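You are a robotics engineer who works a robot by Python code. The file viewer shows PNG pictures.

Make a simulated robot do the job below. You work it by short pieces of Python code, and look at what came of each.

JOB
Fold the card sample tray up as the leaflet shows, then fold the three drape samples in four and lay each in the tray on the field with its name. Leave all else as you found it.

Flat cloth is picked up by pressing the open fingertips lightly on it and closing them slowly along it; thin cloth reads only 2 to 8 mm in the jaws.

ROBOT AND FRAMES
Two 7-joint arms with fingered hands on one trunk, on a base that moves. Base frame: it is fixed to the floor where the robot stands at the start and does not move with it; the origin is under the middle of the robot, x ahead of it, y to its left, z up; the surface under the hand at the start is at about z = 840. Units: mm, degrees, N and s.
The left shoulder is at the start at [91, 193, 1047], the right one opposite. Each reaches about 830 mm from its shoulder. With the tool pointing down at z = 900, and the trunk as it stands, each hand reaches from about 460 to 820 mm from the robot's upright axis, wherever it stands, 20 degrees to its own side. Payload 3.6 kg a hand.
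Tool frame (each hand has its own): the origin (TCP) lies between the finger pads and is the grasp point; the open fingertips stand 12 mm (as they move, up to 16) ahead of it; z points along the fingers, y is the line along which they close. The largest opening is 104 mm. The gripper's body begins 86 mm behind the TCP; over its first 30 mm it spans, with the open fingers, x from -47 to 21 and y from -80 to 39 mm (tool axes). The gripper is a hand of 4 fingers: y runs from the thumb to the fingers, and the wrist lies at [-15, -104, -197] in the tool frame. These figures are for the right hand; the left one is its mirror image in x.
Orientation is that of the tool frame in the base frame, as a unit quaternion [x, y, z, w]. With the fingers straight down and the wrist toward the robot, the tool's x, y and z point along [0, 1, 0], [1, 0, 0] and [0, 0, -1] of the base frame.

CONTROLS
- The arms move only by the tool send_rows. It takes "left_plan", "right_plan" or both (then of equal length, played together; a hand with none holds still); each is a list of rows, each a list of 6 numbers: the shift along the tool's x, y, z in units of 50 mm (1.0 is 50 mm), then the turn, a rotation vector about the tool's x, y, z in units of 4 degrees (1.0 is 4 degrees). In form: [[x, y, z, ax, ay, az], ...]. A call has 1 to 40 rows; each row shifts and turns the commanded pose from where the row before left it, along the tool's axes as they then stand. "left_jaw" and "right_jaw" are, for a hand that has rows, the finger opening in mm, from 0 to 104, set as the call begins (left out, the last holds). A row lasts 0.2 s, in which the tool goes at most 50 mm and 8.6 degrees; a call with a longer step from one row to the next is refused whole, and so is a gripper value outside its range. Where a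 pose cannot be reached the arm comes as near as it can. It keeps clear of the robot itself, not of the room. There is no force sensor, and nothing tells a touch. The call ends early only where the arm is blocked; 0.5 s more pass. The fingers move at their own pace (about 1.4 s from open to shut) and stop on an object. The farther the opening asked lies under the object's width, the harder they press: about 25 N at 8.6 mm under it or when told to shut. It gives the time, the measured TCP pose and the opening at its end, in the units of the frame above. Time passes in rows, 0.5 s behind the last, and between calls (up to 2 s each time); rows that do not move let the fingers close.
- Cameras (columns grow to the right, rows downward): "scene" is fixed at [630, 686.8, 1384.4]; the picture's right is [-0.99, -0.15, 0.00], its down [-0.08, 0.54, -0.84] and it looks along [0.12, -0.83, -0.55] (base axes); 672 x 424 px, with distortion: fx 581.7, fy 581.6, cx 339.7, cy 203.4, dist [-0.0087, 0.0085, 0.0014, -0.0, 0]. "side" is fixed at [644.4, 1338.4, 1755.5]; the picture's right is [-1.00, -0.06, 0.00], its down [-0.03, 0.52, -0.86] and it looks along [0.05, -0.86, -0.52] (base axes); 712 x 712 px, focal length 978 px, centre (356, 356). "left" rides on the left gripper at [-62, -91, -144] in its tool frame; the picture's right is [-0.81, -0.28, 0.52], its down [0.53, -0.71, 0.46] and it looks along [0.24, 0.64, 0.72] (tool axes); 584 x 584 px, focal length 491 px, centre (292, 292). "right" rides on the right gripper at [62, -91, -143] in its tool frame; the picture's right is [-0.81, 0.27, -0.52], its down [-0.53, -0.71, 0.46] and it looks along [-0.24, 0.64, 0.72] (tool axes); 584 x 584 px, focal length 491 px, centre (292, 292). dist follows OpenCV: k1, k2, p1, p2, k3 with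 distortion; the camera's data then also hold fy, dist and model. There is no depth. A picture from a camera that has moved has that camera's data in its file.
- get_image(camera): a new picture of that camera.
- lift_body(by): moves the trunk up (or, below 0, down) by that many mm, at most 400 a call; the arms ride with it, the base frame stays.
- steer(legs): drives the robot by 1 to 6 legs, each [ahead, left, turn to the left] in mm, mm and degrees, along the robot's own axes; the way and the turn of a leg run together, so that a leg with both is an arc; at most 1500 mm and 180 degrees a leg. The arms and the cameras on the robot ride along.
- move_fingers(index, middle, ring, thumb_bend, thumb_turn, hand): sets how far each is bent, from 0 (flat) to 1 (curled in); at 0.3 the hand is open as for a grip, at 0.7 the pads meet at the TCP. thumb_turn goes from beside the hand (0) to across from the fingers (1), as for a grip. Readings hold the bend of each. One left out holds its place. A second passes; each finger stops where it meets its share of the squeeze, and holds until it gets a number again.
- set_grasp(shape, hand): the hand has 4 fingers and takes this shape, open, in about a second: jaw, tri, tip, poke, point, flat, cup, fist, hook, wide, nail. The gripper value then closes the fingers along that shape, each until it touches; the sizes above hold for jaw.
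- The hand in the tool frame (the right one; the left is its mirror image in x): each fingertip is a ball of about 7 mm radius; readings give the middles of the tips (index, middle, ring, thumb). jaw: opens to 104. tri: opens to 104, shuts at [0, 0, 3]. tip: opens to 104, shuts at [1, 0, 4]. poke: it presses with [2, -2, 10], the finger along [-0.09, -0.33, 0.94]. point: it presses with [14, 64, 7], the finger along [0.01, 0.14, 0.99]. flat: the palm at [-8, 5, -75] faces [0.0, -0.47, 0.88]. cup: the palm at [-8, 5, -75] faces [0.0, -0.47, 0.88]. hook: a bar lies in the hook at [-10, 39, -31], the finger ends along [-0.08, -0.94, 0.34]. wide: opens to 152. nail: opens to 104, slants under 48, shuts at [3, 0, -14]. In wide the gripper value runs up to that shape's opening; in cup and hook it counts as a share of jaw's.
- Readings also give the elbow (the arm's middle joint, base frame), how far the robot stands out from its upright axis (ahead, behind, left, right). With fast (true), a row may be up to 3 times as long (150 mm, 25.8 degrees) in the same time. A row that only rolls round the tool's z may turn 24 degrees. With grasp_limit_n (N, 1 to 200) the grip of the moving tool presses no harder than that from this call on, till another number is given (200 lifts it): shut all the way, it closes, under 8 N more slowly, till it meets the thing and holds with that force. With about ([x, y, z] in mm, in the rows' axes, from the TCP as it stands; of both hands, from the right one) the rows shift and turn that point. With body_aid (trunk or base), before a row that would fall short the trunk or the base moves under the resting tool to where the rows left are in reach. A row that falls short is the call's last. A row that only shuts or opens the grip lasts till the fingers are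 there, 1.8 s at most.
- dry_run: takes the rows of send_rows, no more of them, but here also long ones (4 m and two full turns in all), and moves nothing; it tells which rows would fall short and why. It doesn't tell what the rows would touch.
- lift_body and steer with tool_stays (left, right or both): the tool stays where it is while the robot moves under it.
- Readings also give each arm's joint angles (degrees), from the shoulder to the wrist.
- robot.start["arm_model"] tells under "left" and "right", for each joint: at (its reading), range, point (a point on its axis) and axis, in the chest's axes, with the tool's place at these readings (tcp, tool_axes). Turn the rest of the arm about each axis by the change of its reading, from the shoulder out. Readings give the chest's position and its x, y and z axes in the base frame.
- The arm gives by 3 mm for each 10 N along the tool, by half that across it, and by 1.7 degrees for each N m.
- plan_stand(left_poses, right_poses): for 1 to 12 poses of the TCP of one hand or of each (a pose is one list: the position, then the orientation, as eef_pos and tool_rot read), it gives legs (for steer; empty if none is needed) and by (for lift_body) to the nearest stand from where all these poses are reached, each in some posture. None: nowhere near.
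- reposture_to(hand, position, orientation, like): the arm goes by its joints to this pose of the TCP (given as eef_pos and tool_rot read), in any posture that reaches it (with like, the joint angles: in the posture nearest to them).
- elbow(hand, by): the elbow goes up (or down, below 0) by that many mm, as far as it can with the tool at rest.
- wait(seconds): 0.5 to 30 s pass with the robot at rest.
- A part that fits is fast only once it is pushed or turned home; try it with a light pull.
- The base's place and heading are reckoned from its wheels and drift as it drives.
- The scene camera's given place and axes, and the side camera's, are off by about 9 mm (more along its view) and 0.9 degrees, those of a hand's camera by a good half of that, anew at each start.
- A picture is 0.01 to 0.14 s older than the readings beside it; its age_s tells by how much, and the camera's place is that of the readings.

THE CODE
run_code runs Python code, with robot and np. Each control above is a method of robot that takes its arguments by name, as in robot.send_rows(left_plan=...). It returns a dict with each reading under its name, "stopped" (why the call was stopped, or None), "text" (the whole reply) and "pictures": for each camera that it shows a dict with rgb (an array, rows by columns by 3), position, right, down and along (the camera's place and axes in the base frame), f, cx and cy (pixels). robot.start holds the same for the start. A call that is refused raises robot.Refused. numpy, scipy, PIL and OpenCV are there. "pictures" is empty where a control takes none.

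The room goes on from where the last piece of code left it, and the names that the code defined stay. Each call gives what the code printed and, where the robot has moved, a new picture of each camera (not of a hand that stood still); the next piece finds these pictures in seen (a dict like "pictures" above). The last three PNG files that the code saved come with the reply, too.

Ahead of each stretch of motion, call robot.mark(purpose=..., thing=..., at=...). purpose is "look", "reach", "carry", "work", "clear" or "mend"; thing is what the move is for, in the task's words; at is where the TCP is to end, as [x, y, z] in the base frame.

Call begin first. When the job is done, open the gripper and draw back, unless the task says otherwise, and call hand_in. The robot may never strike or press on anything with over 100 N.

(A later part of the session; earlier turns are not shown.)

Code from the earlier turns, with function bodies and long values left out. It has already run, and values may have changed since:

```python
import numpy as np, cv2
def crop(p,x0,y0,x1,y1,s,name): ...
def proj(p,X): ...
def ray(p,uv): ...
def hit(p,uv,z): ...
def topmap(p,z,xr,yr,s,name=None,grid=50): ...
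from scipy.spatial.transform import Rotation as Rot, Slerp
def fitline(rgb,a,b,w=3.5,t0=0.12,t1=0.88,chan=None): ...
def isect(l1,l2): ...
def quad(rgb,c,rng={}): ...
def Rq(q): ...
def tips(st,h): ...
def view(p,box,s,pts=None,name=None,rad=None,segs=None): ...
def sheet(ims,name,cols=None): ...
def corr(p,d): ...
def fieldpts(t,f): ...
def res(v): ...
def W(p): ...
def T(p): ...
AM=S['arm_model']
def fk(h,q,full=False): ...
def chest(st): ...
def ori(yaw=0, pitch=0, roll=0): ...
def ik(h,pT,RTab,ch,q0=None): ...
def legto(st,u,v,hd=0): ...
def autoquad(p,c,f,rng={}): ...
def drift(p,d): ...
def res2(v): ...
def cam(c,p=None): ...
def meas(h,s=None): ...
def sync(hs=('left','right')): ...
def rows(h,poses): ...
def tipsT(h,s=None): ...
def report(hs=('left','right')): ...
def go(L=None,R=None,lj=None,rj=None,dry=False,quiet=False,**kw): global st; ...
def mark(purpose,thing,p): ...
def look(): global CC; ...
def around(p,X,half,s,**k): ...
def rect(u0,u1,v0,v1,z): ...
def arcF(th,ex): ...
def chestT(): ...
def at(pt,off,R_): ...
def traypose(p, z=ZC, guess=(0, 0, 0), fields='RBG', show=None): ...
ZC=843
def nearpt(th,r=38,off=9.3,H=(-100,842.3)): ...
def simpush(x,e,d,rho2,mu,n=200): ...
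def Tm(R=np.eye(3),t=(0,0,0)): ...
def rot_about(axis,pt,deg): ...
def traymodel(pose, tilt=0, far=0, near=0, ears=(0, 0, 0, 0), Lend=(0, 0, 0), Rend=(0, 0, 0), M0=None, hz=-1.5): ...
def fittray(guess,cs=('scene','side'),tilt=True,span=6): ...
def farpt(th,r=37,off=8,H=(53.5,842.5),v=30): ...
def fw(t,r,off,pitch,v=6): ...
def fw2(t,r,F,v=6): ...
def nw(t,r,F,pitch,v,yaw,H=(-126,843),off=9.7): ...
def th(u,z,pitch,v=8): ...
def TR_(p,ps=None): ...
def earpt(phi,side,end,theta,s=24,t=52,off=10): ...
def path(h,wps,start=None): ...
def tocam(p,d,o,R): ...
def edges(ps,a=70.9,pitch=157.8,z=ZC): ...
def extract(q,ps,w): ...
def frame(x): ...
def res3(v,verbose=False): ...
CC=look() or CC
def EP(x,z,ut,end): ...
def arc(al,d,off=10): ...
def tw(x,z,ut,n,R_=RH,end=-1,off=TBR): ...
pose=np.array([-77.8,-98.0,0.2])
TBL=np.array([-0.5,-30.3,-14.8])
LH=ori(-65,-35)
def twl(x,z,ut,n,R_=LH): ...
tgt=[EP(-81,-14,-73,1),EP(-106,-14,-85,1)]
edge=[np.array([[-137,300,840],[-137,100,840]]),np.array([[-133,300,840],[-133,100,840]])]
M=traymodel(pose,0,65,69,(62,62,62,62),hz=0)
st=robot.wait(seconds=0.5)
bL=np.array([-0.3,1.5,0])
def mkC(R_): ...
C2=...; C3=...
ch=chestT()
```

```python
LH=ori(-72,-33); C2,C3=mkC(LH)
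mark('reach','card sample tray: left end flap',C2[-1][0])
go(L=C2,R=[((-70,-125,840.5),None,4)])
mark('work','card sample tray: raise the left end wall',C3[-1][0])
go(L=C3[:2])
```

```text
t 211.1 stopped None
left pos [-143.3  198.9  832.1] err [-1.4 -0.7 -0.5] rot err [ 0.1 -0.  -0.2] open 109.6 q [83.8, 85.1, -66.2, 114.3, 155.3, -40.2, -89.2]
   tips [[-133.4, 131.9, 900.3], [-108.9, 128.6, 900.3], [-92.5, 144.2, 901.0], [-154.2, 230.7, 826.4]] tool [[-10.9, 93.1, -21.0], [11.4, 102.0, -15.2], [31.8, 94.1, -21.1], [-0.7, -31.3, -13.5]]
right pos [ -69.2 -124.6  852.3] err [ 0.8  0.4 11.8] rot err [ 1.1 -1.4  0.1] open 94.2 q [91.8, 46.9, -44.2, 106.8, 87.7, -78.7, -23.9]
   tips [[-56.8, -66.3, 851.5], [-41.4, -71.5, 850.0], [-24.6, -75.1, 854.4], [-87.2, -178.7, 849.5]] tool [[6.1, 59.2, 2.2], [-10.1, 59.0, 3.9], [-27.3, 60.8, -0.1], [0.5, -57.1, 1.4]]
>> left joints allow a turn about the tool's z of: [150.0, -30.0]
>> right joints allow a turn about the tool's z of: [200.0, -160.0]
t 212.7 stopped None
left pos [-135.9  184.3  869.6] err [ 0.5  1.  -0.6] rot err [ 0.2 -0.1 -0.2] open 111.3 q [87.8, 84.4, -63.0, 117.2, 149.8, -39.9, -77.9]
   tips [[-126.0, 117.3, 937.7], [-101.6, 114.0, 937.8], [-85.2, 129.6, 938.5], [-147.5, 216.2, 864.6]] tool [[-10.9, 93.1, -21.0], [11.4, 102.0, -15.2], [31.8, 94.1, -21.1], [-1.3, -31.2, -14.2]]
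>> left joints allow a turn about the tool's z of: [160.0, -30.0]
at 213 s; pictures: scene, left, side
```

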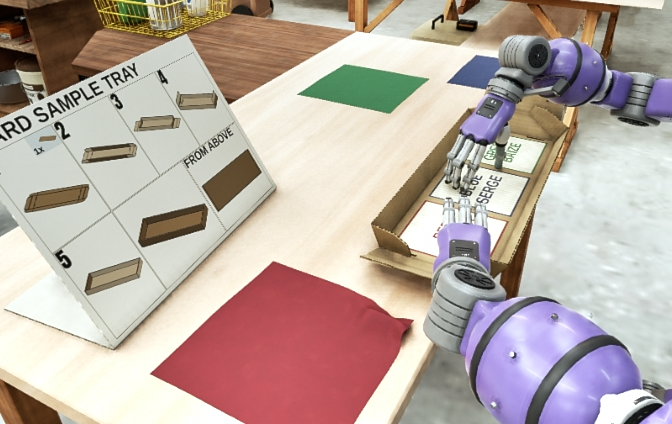

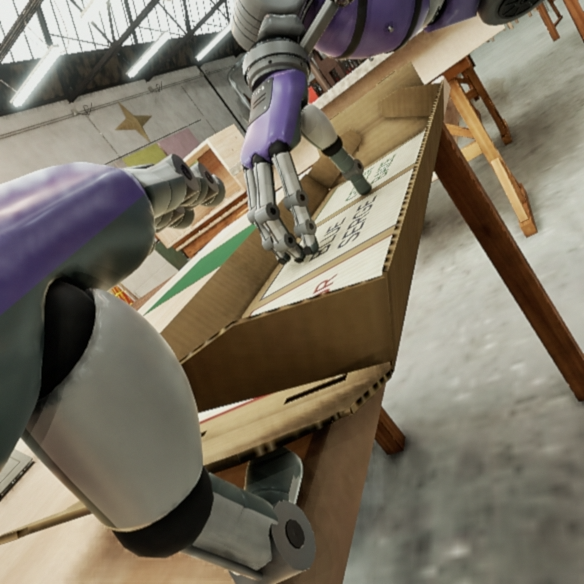

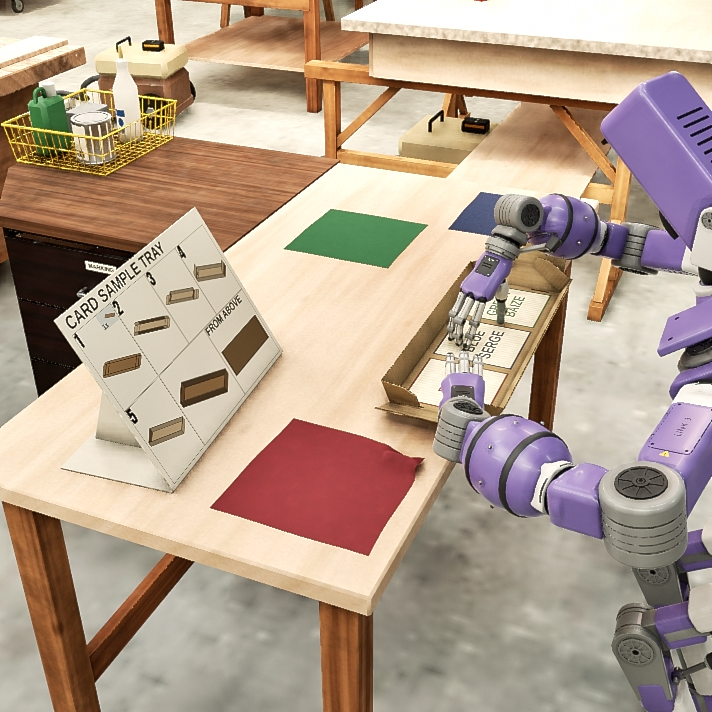

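```python
go(L=C3[2:]); report(['right'])
look()
p_,sc=fittray(pose,cs=['scene','side'],tilt=False,span=8); print(p_,sc)
ims=[]
for c,box,s in (('scene',(350,170,520,310),5),('side',(370,330,520,450),6),('left',(0,0,584,584),1.3),('right',(184,0,584,260),2)):
    segs=[]
    for a in (90,100,110):
        M=traymodel(p_,0,65,69,(62,62,62,62),Lend=(a,3,3),hz=0); segs+=[M[k] for k in ('Lout','Lin')]
    ims.append(view(CC[c],box,s,segs=segs))
sheet(ims,'e.png',2)
```

```text
t 218.0 stopped None
left pos [-71.2 117.2 884.1] err [-0.1  3.5  1. ] rot err [ 0.5 -0.3 -0.2] open 112.9 q [102.3, 67.7, -71.6, 109.6, 135.0, -36.6, -60.3]
   tips [[-61.6, 49.8, 951.9], [-37.1, 46.5, 952.0], [-20.7, 62.1, 952.8], [-82.8, 151.4, 876.8]] tool [[-10.9, 93.1, -21.0], [11.4, 102.0, -15.2], [31.8, 94.1, -21.1], [-0.6, -34.4, -13.3]]
>> left joints allow a turn about the tool's z of: [160.0, -20.0]
t 218.0 stopped None
right pos [ -69.1 -124.4  852.2] err [ 0.9  0.6 11.7] rot err [ 1.1 -1.5 -0. ] open 94.2 q [91.5, 47.1, -44.1, 106.8, 87.7, -78.4, -24.1]
   tips [[-56.5, -66.2, 851.4], [-41.1, -71.4, 850.0], [-24.3, -75.1, 854.4], [-87.6, -177.8, 849.2]] tool [[6.1, 59.2, 2.2], [-10.1, 59.0, 3.9], [-27.3, 60.8, -0.1], [1.1, -56.6, 1.5]]
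>> left joints allow a turn about the tool's z of: [160.0, -20.0]
[-77.9 -98.2   0.3] -14.5
at 221 s; pictures: scene, left, side, e.png
```

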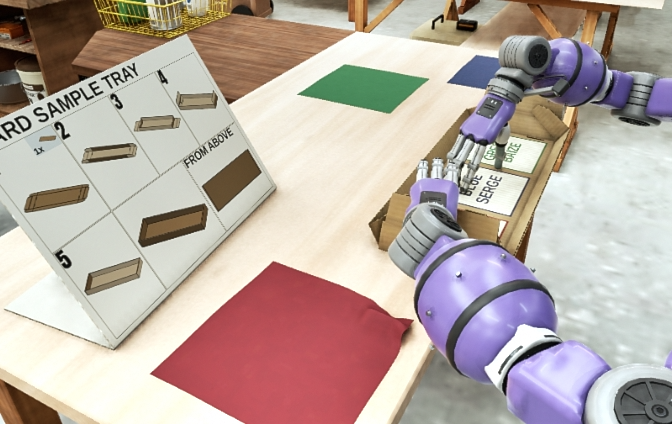

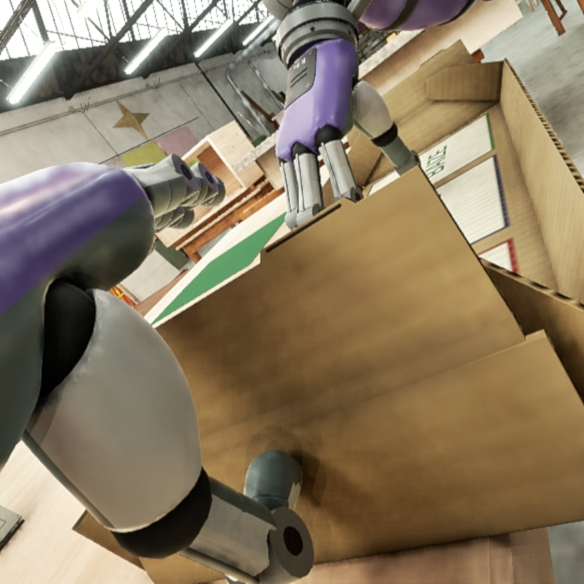

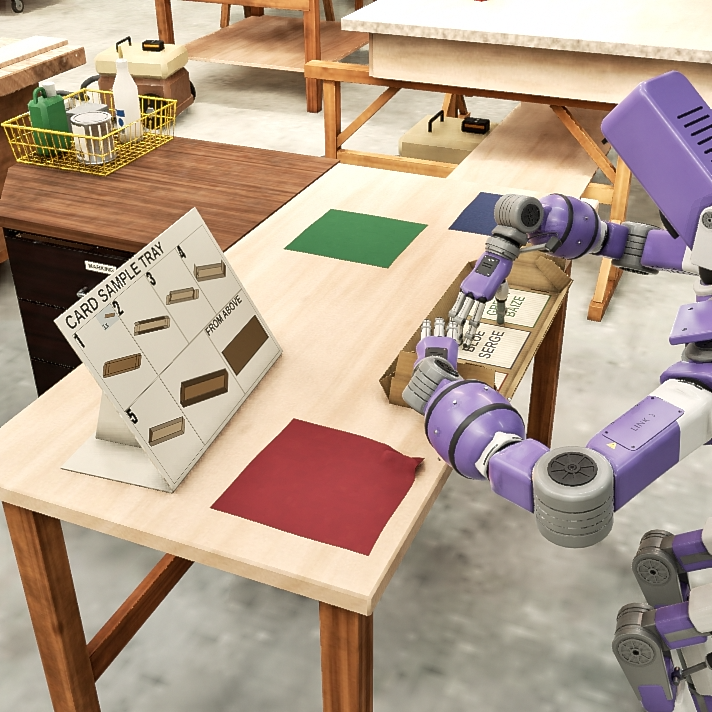

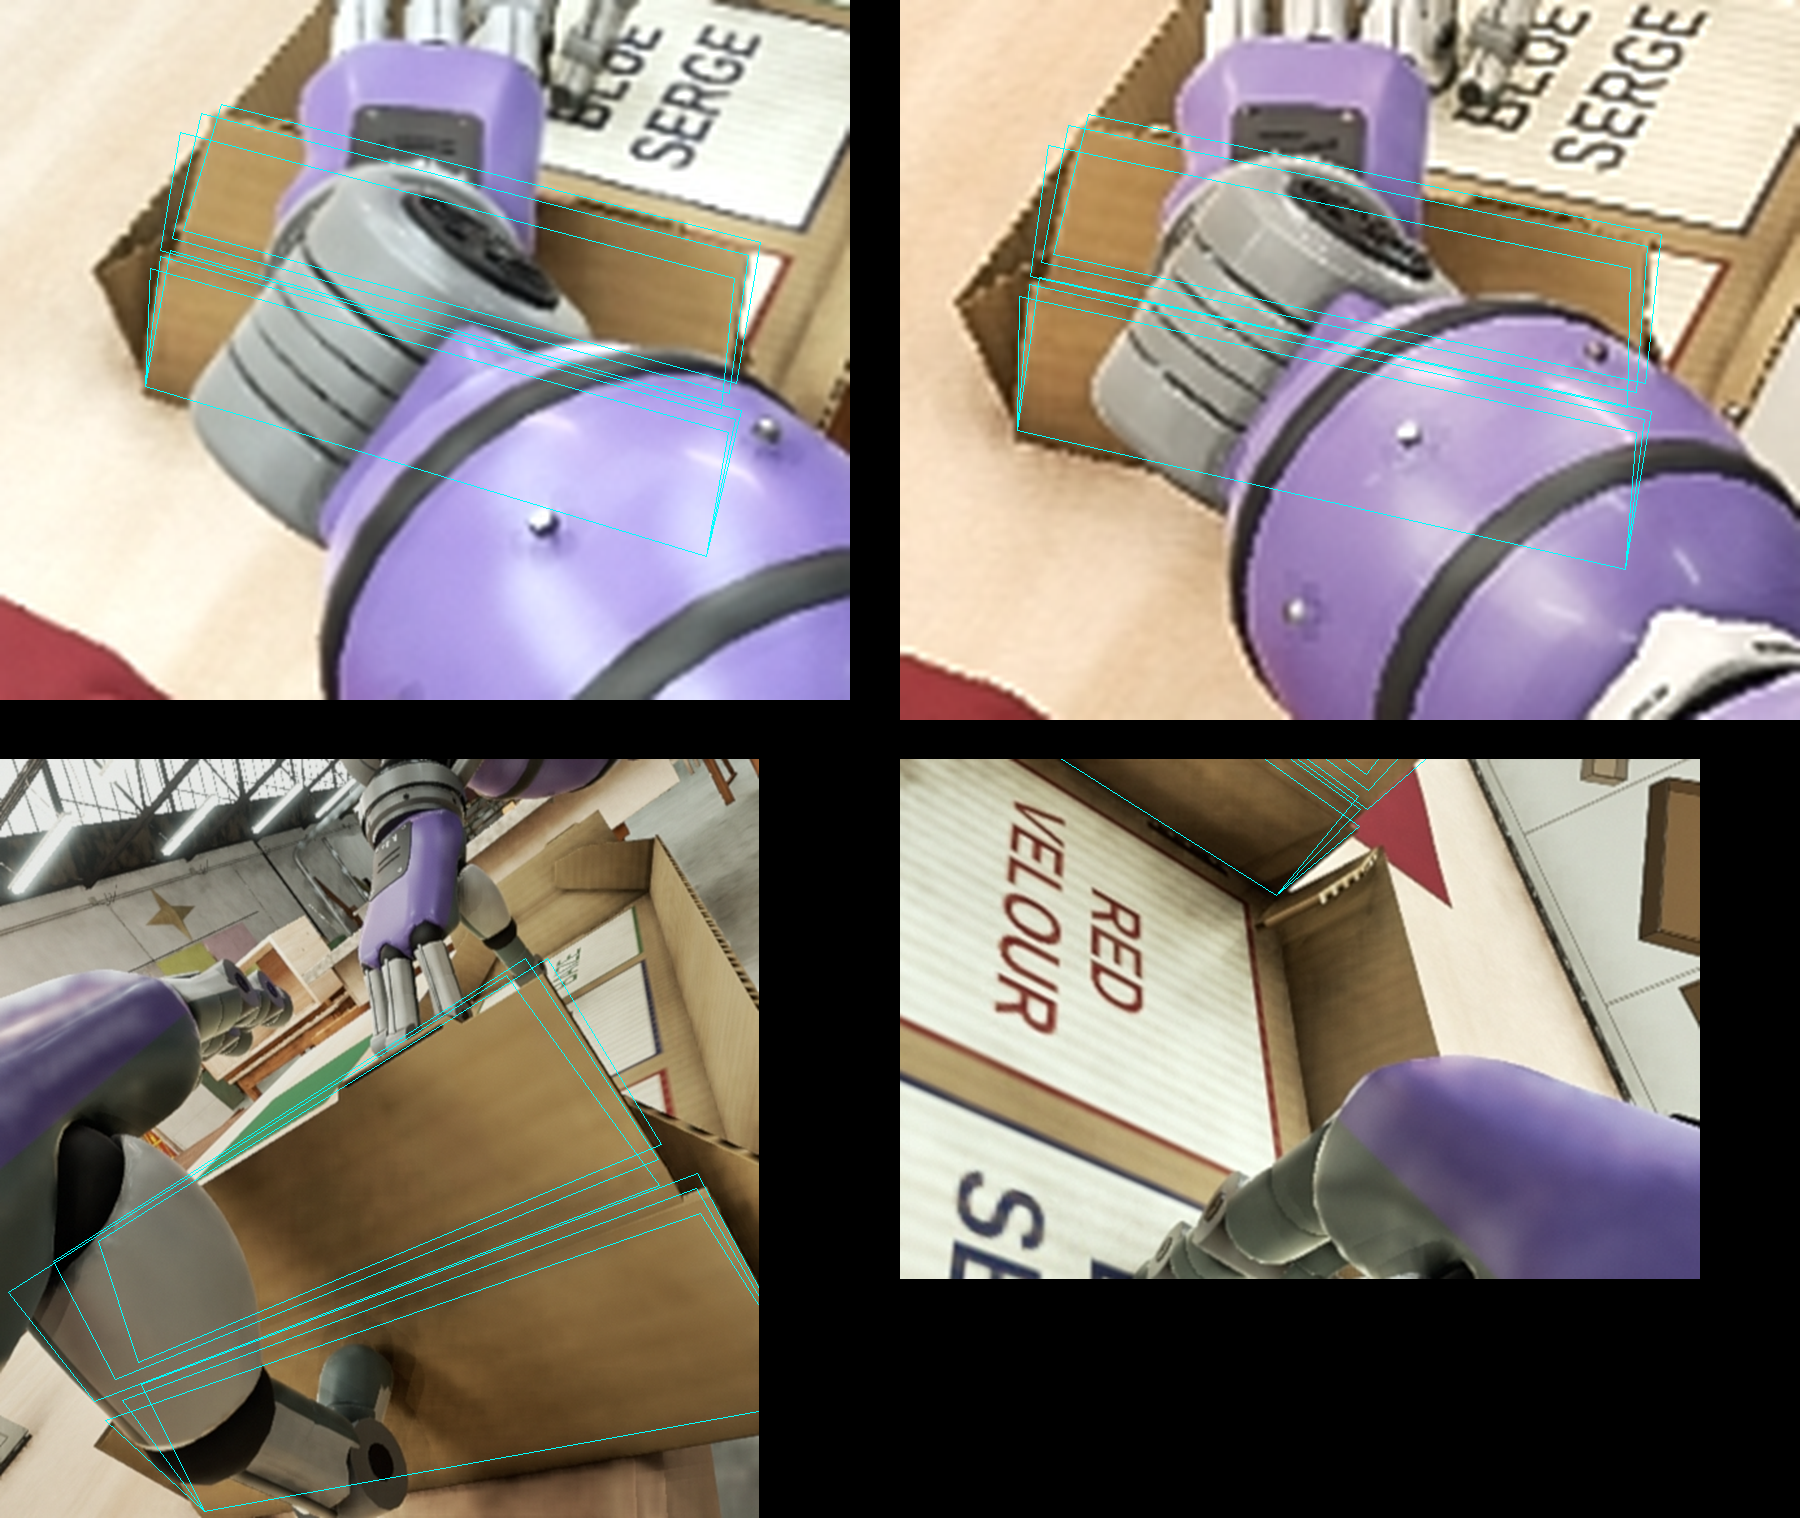

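```python
pose=np.array([-77.9,-98.2,0.3])
def FO(w,end): return np.array([0,w/2+7,4.])
def fw(x,z,pitch,n,end=1,w=26,ut=-5):
    R_=ori(-90*end+pose[2],pitch); return (at(EP(x,z,ut,end),FO(w,end),R_),R_,n)
D1=[twl(*arc(88,35),-3,2,LH),twl(*arc(70,37),-3,2,LH),twl(*arc(53,42),-3,2,LH),twl(-70,40,-4,2,ori(-78,-34)),fw(-76,88,-35,3)]
D2=[fw(-76,88,-35,3),fw(-70,72,-36,2),fw(-62,61,-38,1),fw(-40,74,-42,2),fw(-15,78,-45,2),fw(6,74,-46,2),fw(18,67,-42,2),fw(25,58,-30,2)]
D3=[fw(29,45,-15,3),fw(30,33,-3,2),fw(30,25,0,2)]
r=go(L=D1+D2+D3,dry=True)
q=np.array(st['left_joint angles'])
for w in D1[-1:]+D2+D3:
    q,e,m=ik('left',w[0],w[1],chestT(),q); print(w[0].round(),q.round(),round(e,1),round(m))
if 'every row' in r['text']:
    mark('reach','card sample tray: left inner wall',D2[2][0])
    go(L=D1)
    st=robot.set_grasp(shape='jaw',hand='left')
    look()
    ims=[]
    for c,box,s in (('scene',(350,170,520,310),5),('side',(370,330,520,450),6),('left',(0,0,584,584),1.3),('right',(184,0,584,260),2)):
        M=traymodel(pose,0,65,69,(62,62,62,62),Lend=(54,3,3),hz=0); segs=[M[k] for k in ('Lout','Lin','farear1','nearear1')]
        ims.append(view(CC[c],box,s,segs=segs))
    sheet(ims,'e.png',2)
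```

```text
left rows 34 max step [27.5  6. ]
every row is in reach
left fingertips at the last pose, as now bent (base frame): [[548.0, -84.0, 893.0], [566.0, -100.0, 887.0], [588.0, -100.0, 893.0], [600.0, 32.0, 886.0]]
[-85. 243. 923.] [ 80.  58. -24.  83. 134. -89. -69.] 0.0 26
[-85. 243. 923.] [ 78.  55. -20.  83. 131. -91. -67.] 0.0 24
[-85. 237. 906.] [ 75.  54. -18.  83. 130. -91. -69.] 0.0 24
[-85. 229. 895.] [ 72.  52. -16.  83. 129. -90. -70.] 0.0 25
[-84. 206. 907.] [ 70.  48. -12.  86. 128. -89. -66.] 0.0 26
[-84. 181. 910.] [ 69.  44. -10.  88. 127. -87. -64.] 0.0 28
[-84. 160. 905.] [ 68.  41. -10.  90. 125. -85. -63.] 0.0 30
[-84. 148. 900.] [ 69.  43. -14.  93. 123. -82. -62.] 0.0 33
[-84. 143. 894.] [ 78.  49. -26.  96. 119. -79. -57.] 0.0 36
[-84. 140. 887.] [ 94.  54. -47.  99. 115. -76. -51.] 0.0 39
[-84. 139. 879.] [107.  53. -61. 101. 110. -77. -45.] 0.0 38
[-84. 139. 872.] [109.  52. -64. 102. 108. -77. -43.] 0.0 38
t 227.1 stopped None
left pos [-85.5 240.7 922.1] err [-0.8 -2.8 -0.7] rot err [ 0.1 -0.5 -0.2] open 109.6 q [103.3, 68.9, -63.5, 83.9, 152.1, -78.7, -81.6]
   tips [[-96.8, 176.3, 992.5], [-74.5, 165.7, 993.0], [-54.1, 175.6, 993.5], [-86.4, 273.9, 916.7]] tool [[-10.9, 93.1, -21.0], [11.4, 102.0, -15.2], [31.8, 94.1, -21.1], [-0.9, -30.3, -14.6]]
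>> left joints allow a turn about the tool's z of: [100.0, -260.0]
at 232 s; pictures: scene, left, side, e.png
```

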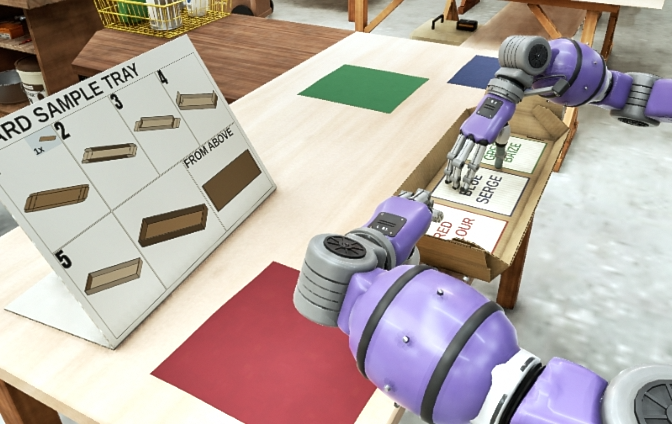

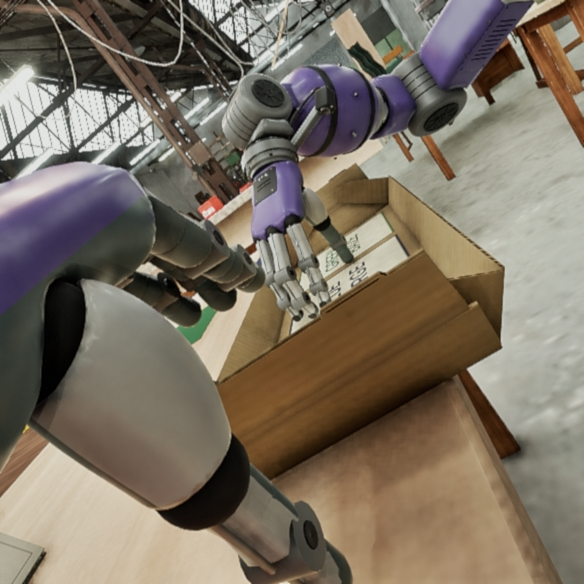

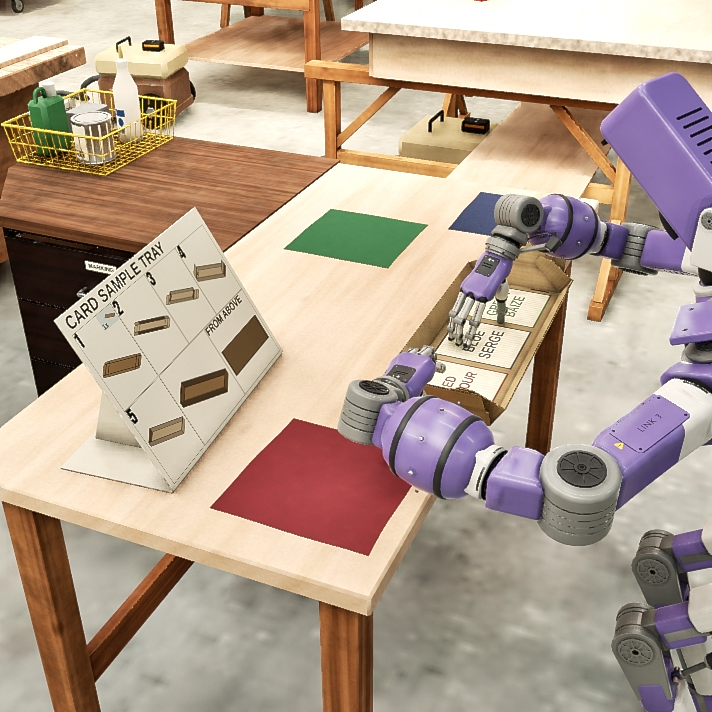

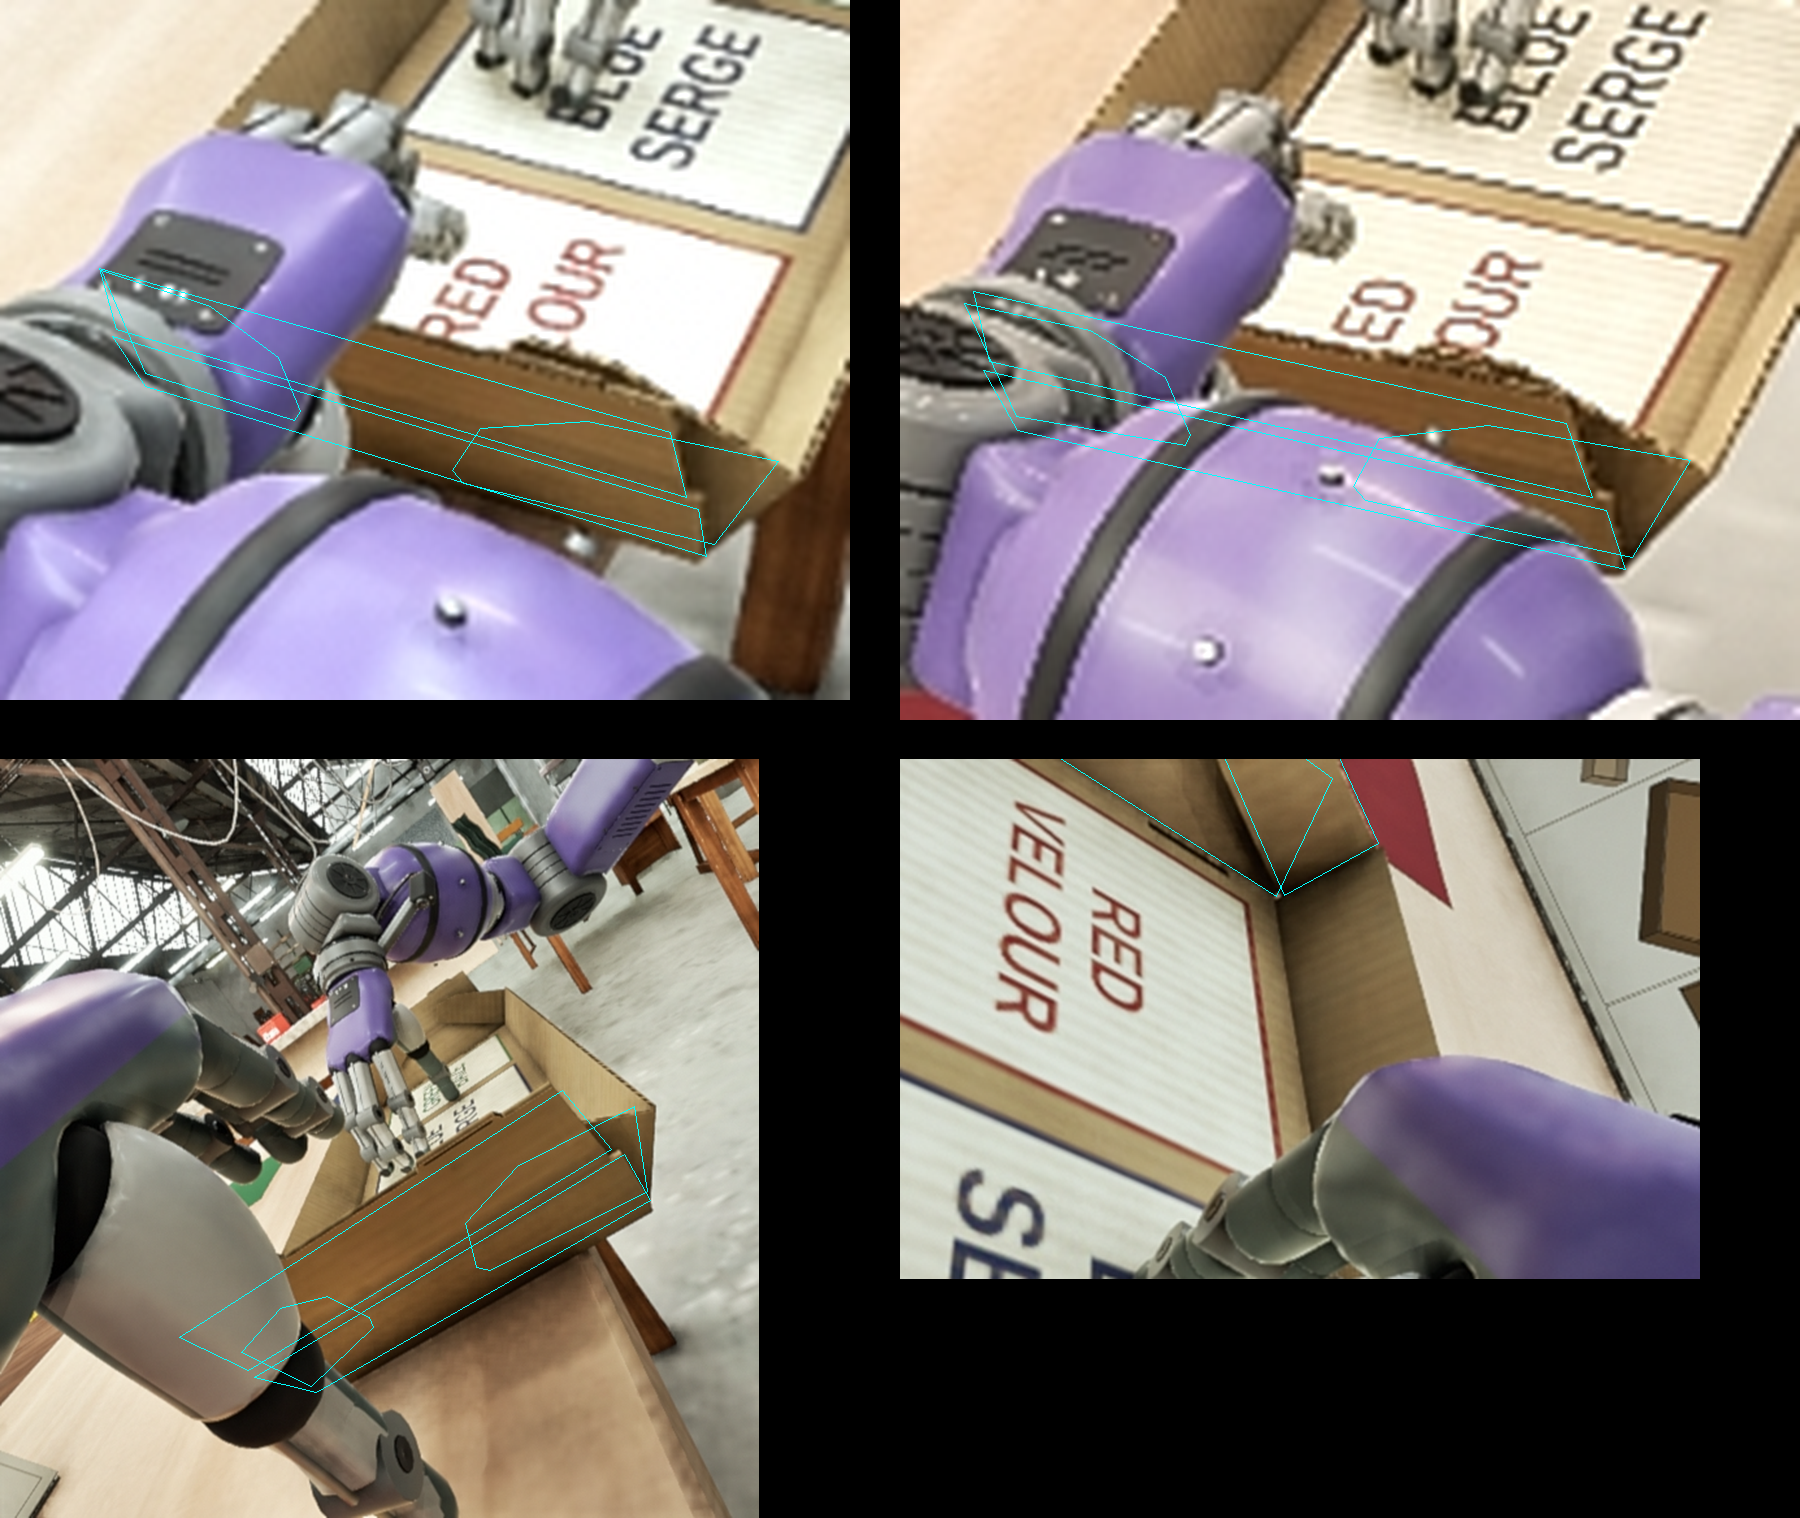

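```python
ims=[]
for nw,ne in ((62,72),(62,85)):
    M=traymodel(pose,0,62,nw,(70,ne,62,62),Lend=(54,3,3),hz=0); segs=[M[k] for k in ('near','far','farear1','nearear1')]
    for c,box,s in (('scene',(440,220,530,290),7),('side',(440,370,530,440),7),('left',(380,220,540,360),3.5)):
        ims.append(view(CC[c],box,s,segs=segs))
sheet(ims,'e.png',3)
```

```text
at 232 s; pictures: e.png
```

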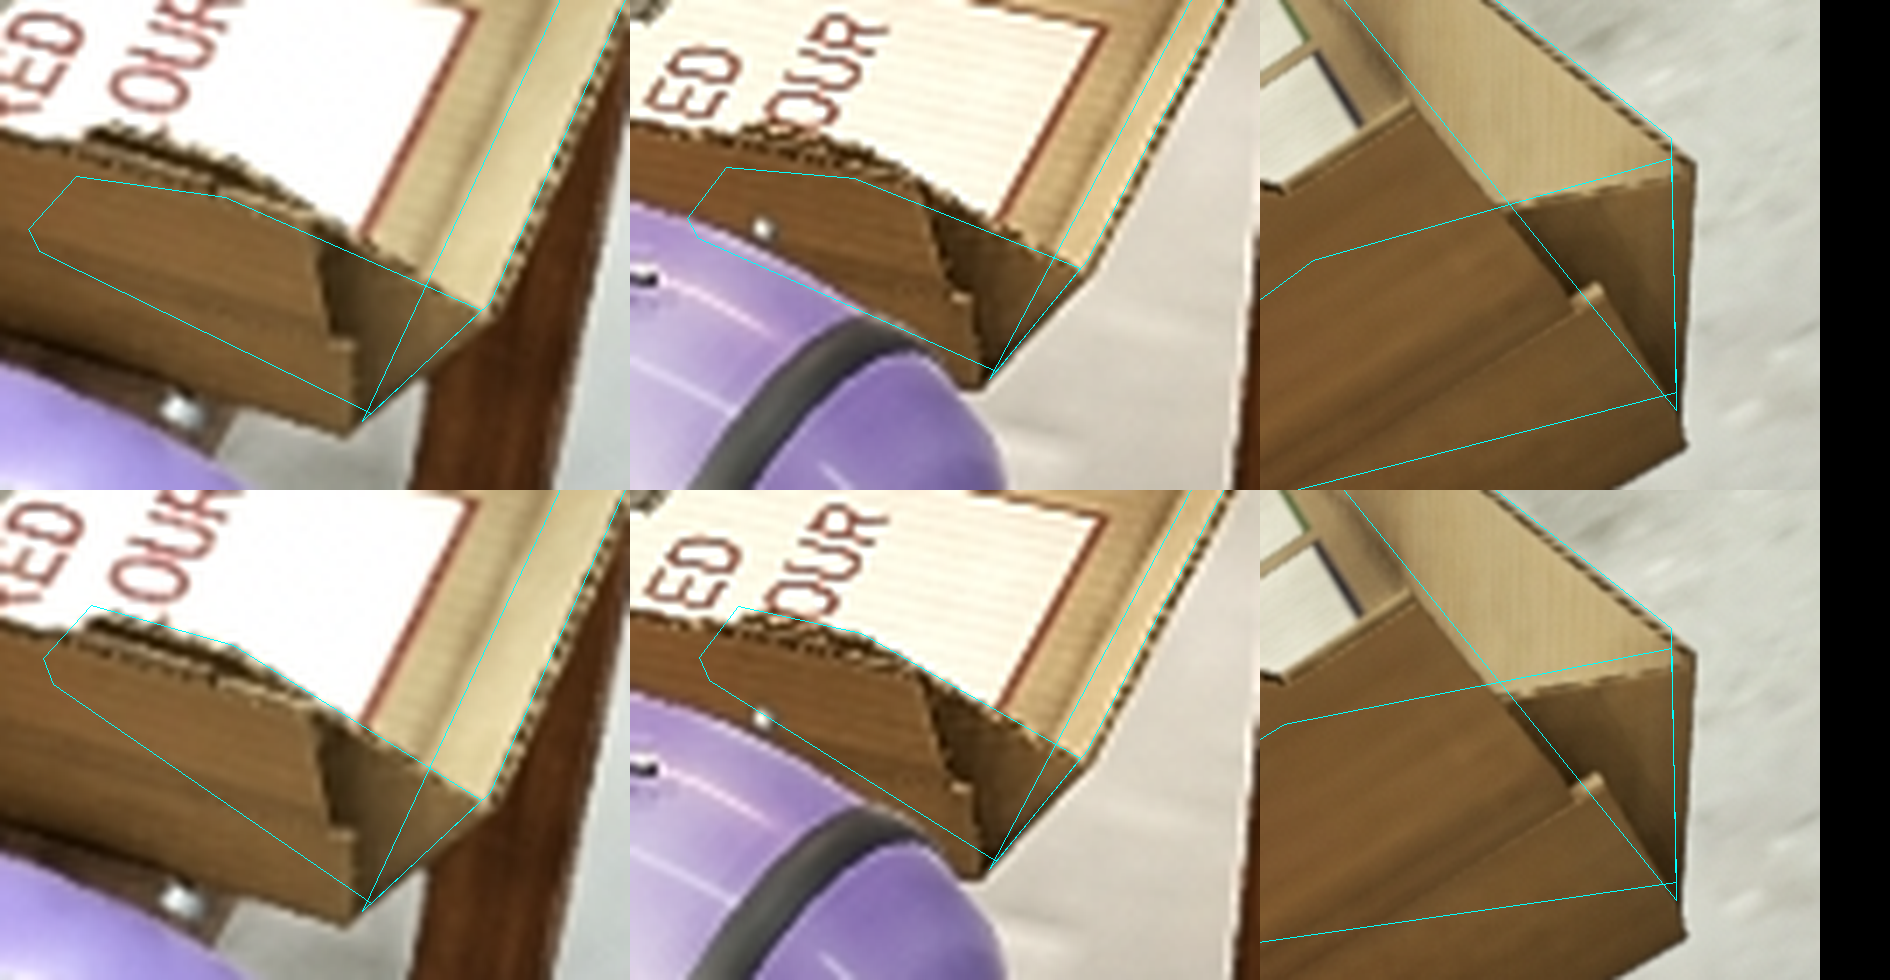

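```python
mark('work','card sample tray: roll the left inner wall over',D3[-1][0])
D2=[fw(-77,89,-35,4),fw(-71,72,-36,2),fw(-62,61,-38,1),fw(-40,74,-42,2),fw(-15,78,-45,2),fw(7,74,-46,2),fw(19,67,-42,2),fw(25,59,-31,2)]
go(L=D2,lj=26); report(['right'])
def XZ(P,end): 
    q=Rot.from_euler('z',-pose[2],degrees=True).apply(np.atleast_2d(P)-[pose[0],pose[1],ZC]); return np.c_[247-end*q[:,1],q[:,2],q[:,0]].round(1)
print(XZ(tipsT('left'),1))
look()
ims=[]
for c,box,s in (('scene',(350,170,520,310),5),('side',(370,330,520,450),6),('left',(0,0,584,584),1.3),('right',(184,0,584,260),2)):
    ims.append(view(CC[c],box,s))
sheet(ims,'e.png',2)
```

```text
t 238.3 stopped None
left pos [-84.7 140.8 896.7] err [-0.6 -2.2  1.6] rot err [-0.5 -0.4 -0.3] open 25.3 q [90.7, 58.7, -48.8, 95.9, 134.3, -67.9, -66.9]
   tips [[-90.6, 119.8, 904.3], [-73.8, 121.2, 904.0], [-57.2, 124.5, 907.7], [-85.2, 157.3, 883.1]] tool [[-5.8, 21.9, 4.5], [11.0, 20.5, 4.1], [27.6, 19.6, -0.7], [-0.5, -21.2, 2.9]]
>> left joints allow a turn about the tool's z of: [130.0, -210.0]
t 238.3 stopped None
right pos [ -68.9 -124.1  852.6] err [ 1.1  0.9 12.1] rot err [ 1.1 -1.5 -0. ] open 93.7 q [91.6, 46.9, -44.2, 106.7, 87.6, -78.5, -24.1]
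   tips [[-56.3, -65.9, 851.8], [-39.5, -71.2, 850.6], [-24.1, -74.8, 854.8], [-87.4, -177.8, 849.7]] tool [[6.1, 59.2, 2.2], [-11.5, 59.3, 3.7], [-27.3, 60.8, -0.1], [1.0, -56.8, 1.4]]
>> left joints allow a turn about the tool's z of: [130.0, -210.0]
[[ 29.   61.3 -11.5]
 [ 27.7  61.    5.3]
 [ 24.5  64.7  21.8]
 [ -8.6  40.1  -5.9]]
at 241 s; pictures: scene, left, side, e.png
```

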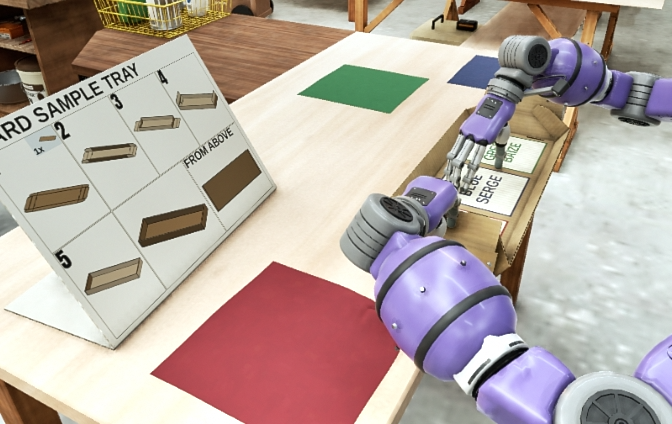

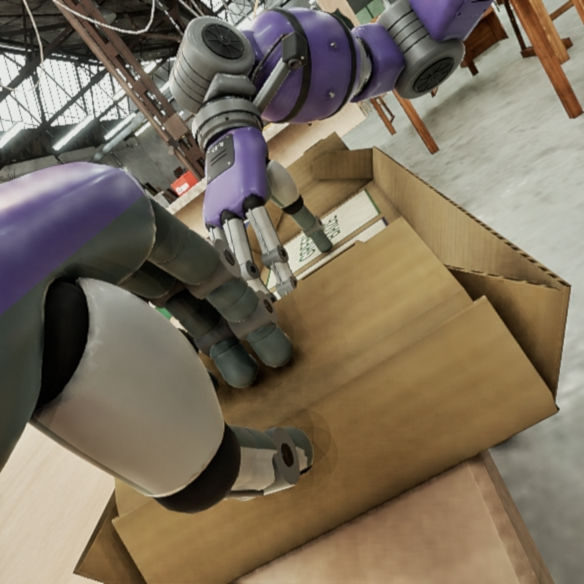

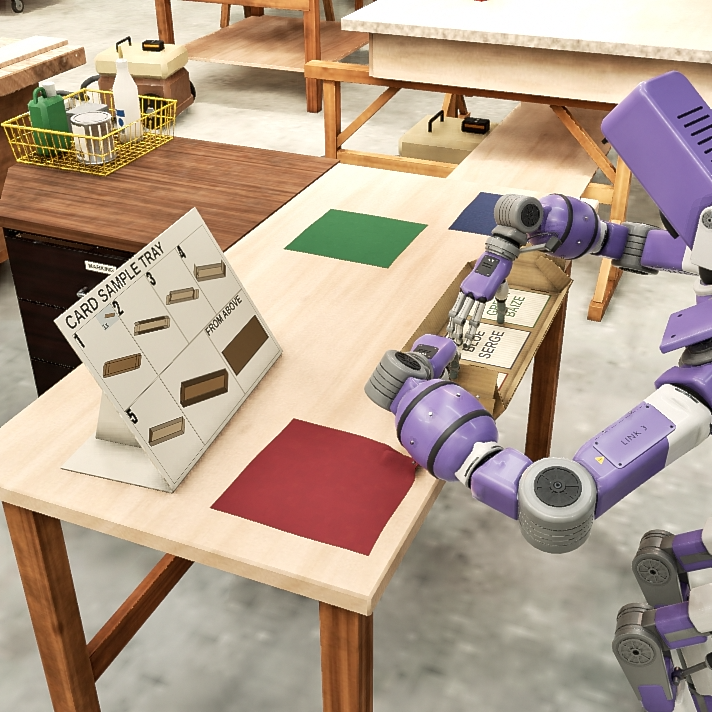

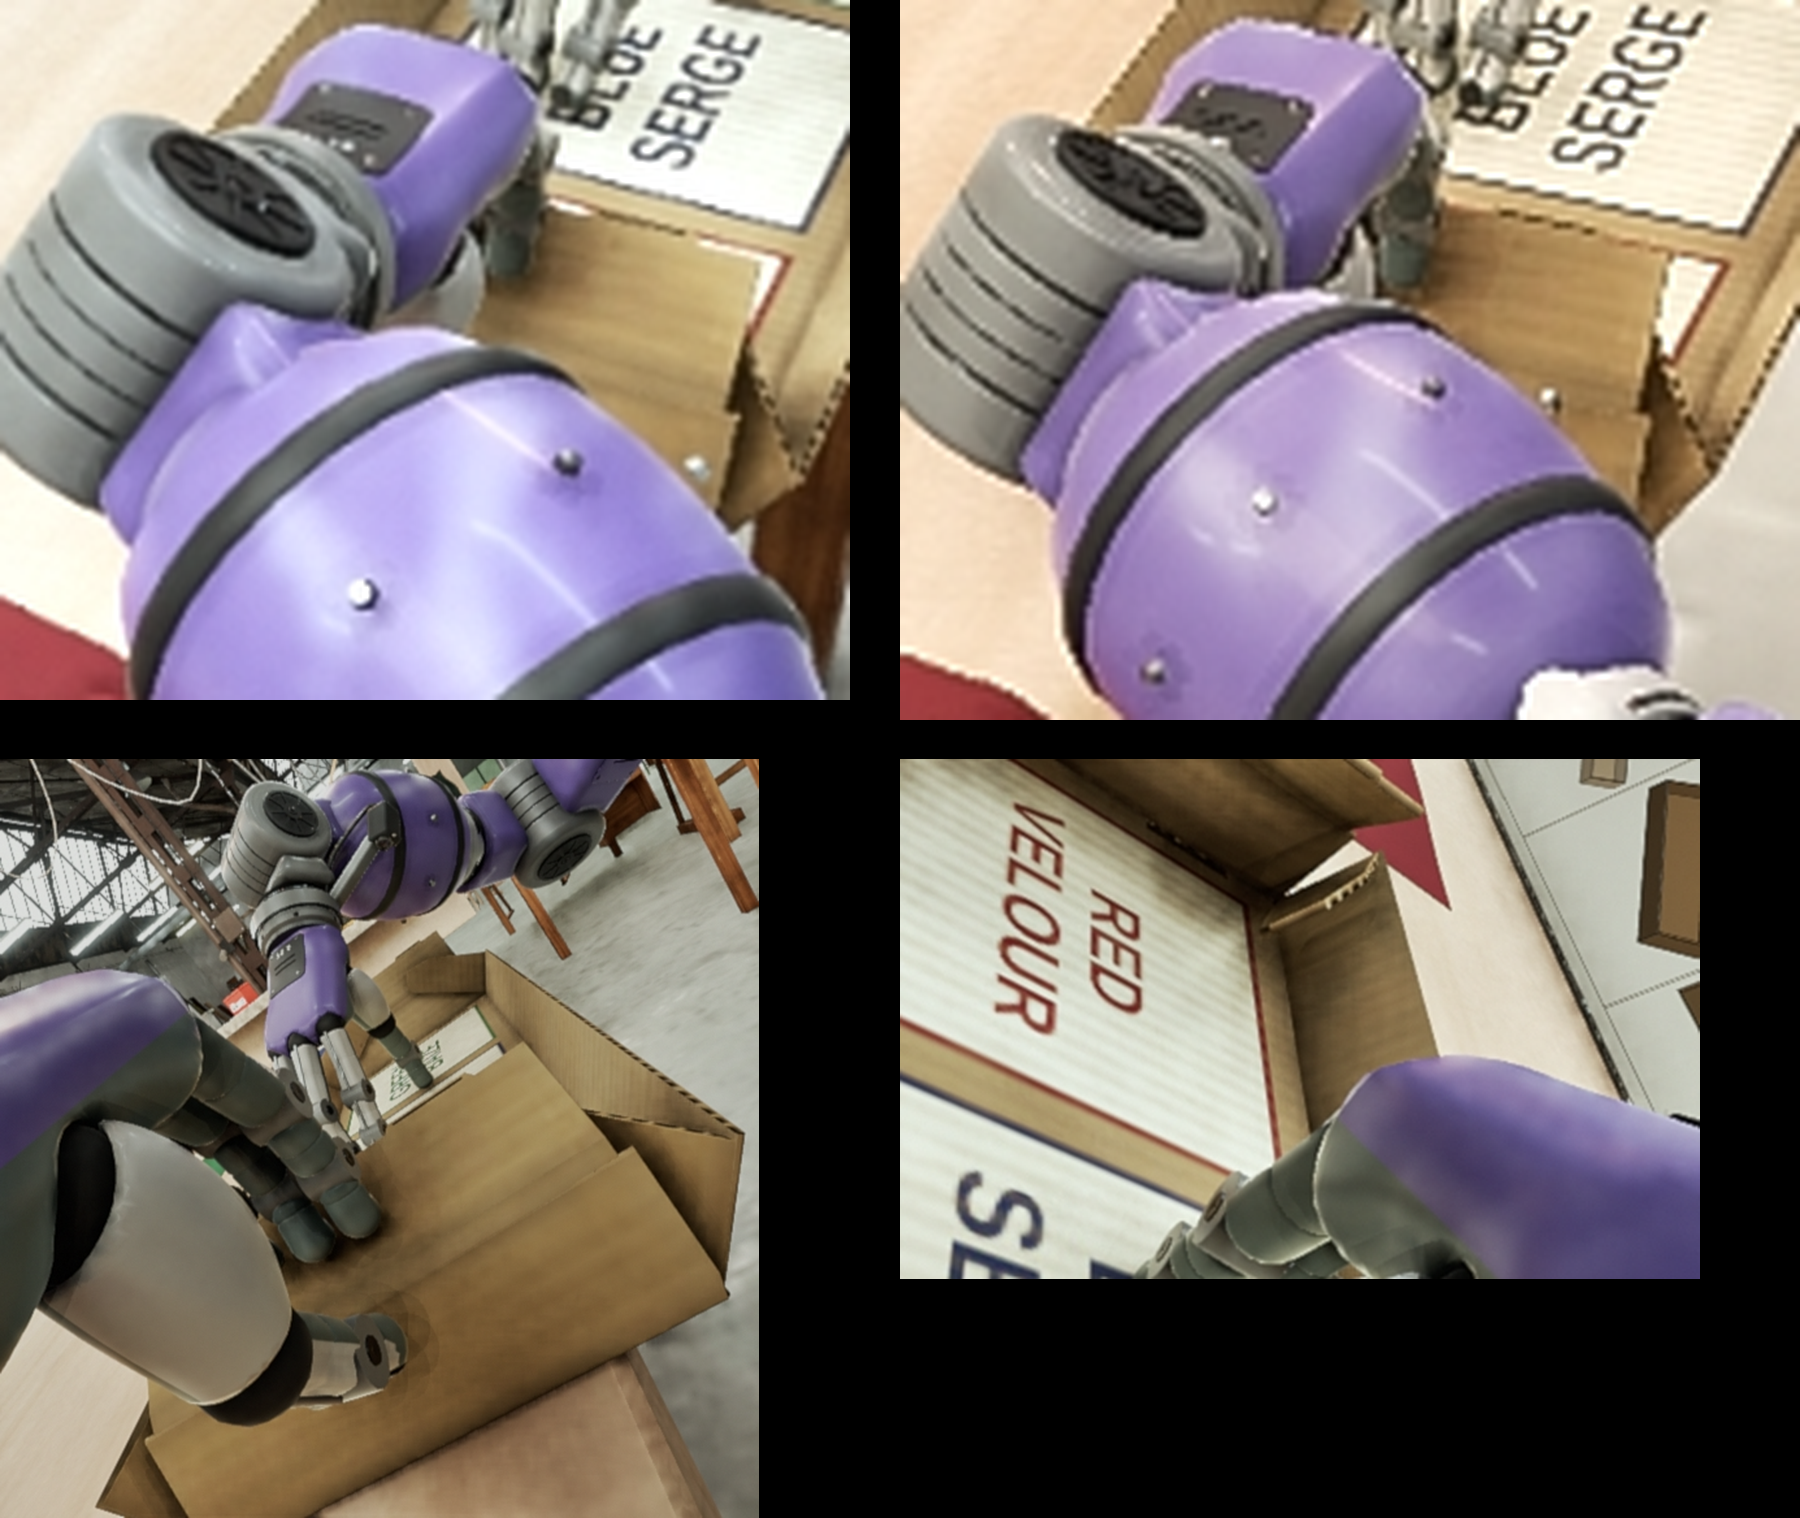

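```python
print(fittray(pose,cs=['scene','side'],tilt=False,span=4))
ims=[]
for c,box,s in (('right',(380,0,520,140),5.5),('left',(380,190,584,430),3.2),('scene',(460,205,530,285),9.5)):
    ims.append(view(CC[c],box,s))
for c,box,s in (('right',(380,0,520,140),5.5),('left',(380,190,584,430),3.2),('scene',(460,205,530,285),9.5)):
    M=traymodel(pose,0,62,62,(140,120,62,62),Lend=(95,35,35),hz=0); segs=[M[k] for k in ('near','far','farear1','nearear1','Lout','Lin')]
    ims.append(view(CC[c],box,s,segs=segs))
sheet(ims,'e.png',3)
```

```text
(array([-77.85, -98.28,   0.19]), np.float64(-14.4))
at 241 s; pictures: none, as the robot has not moved
```

View e.png

```text
The path e.png is not an absolute path, it should start with `/`. Maybe you meant /e.png?
```

```python
import os; print(os.getcwd())
sheet(ims,'g.png',3)
```

```text
/workdir/runs/start0
at 241 s; pictures: none, as the robot has not moved
```

```python
sheet([ims[0],ims[1],ims[3],ims[4]],'e.png',2); sheet([ims[2],ims[5]],'h.png',2)
```

```text
at 241 s; pictures: e.png, h.png
```

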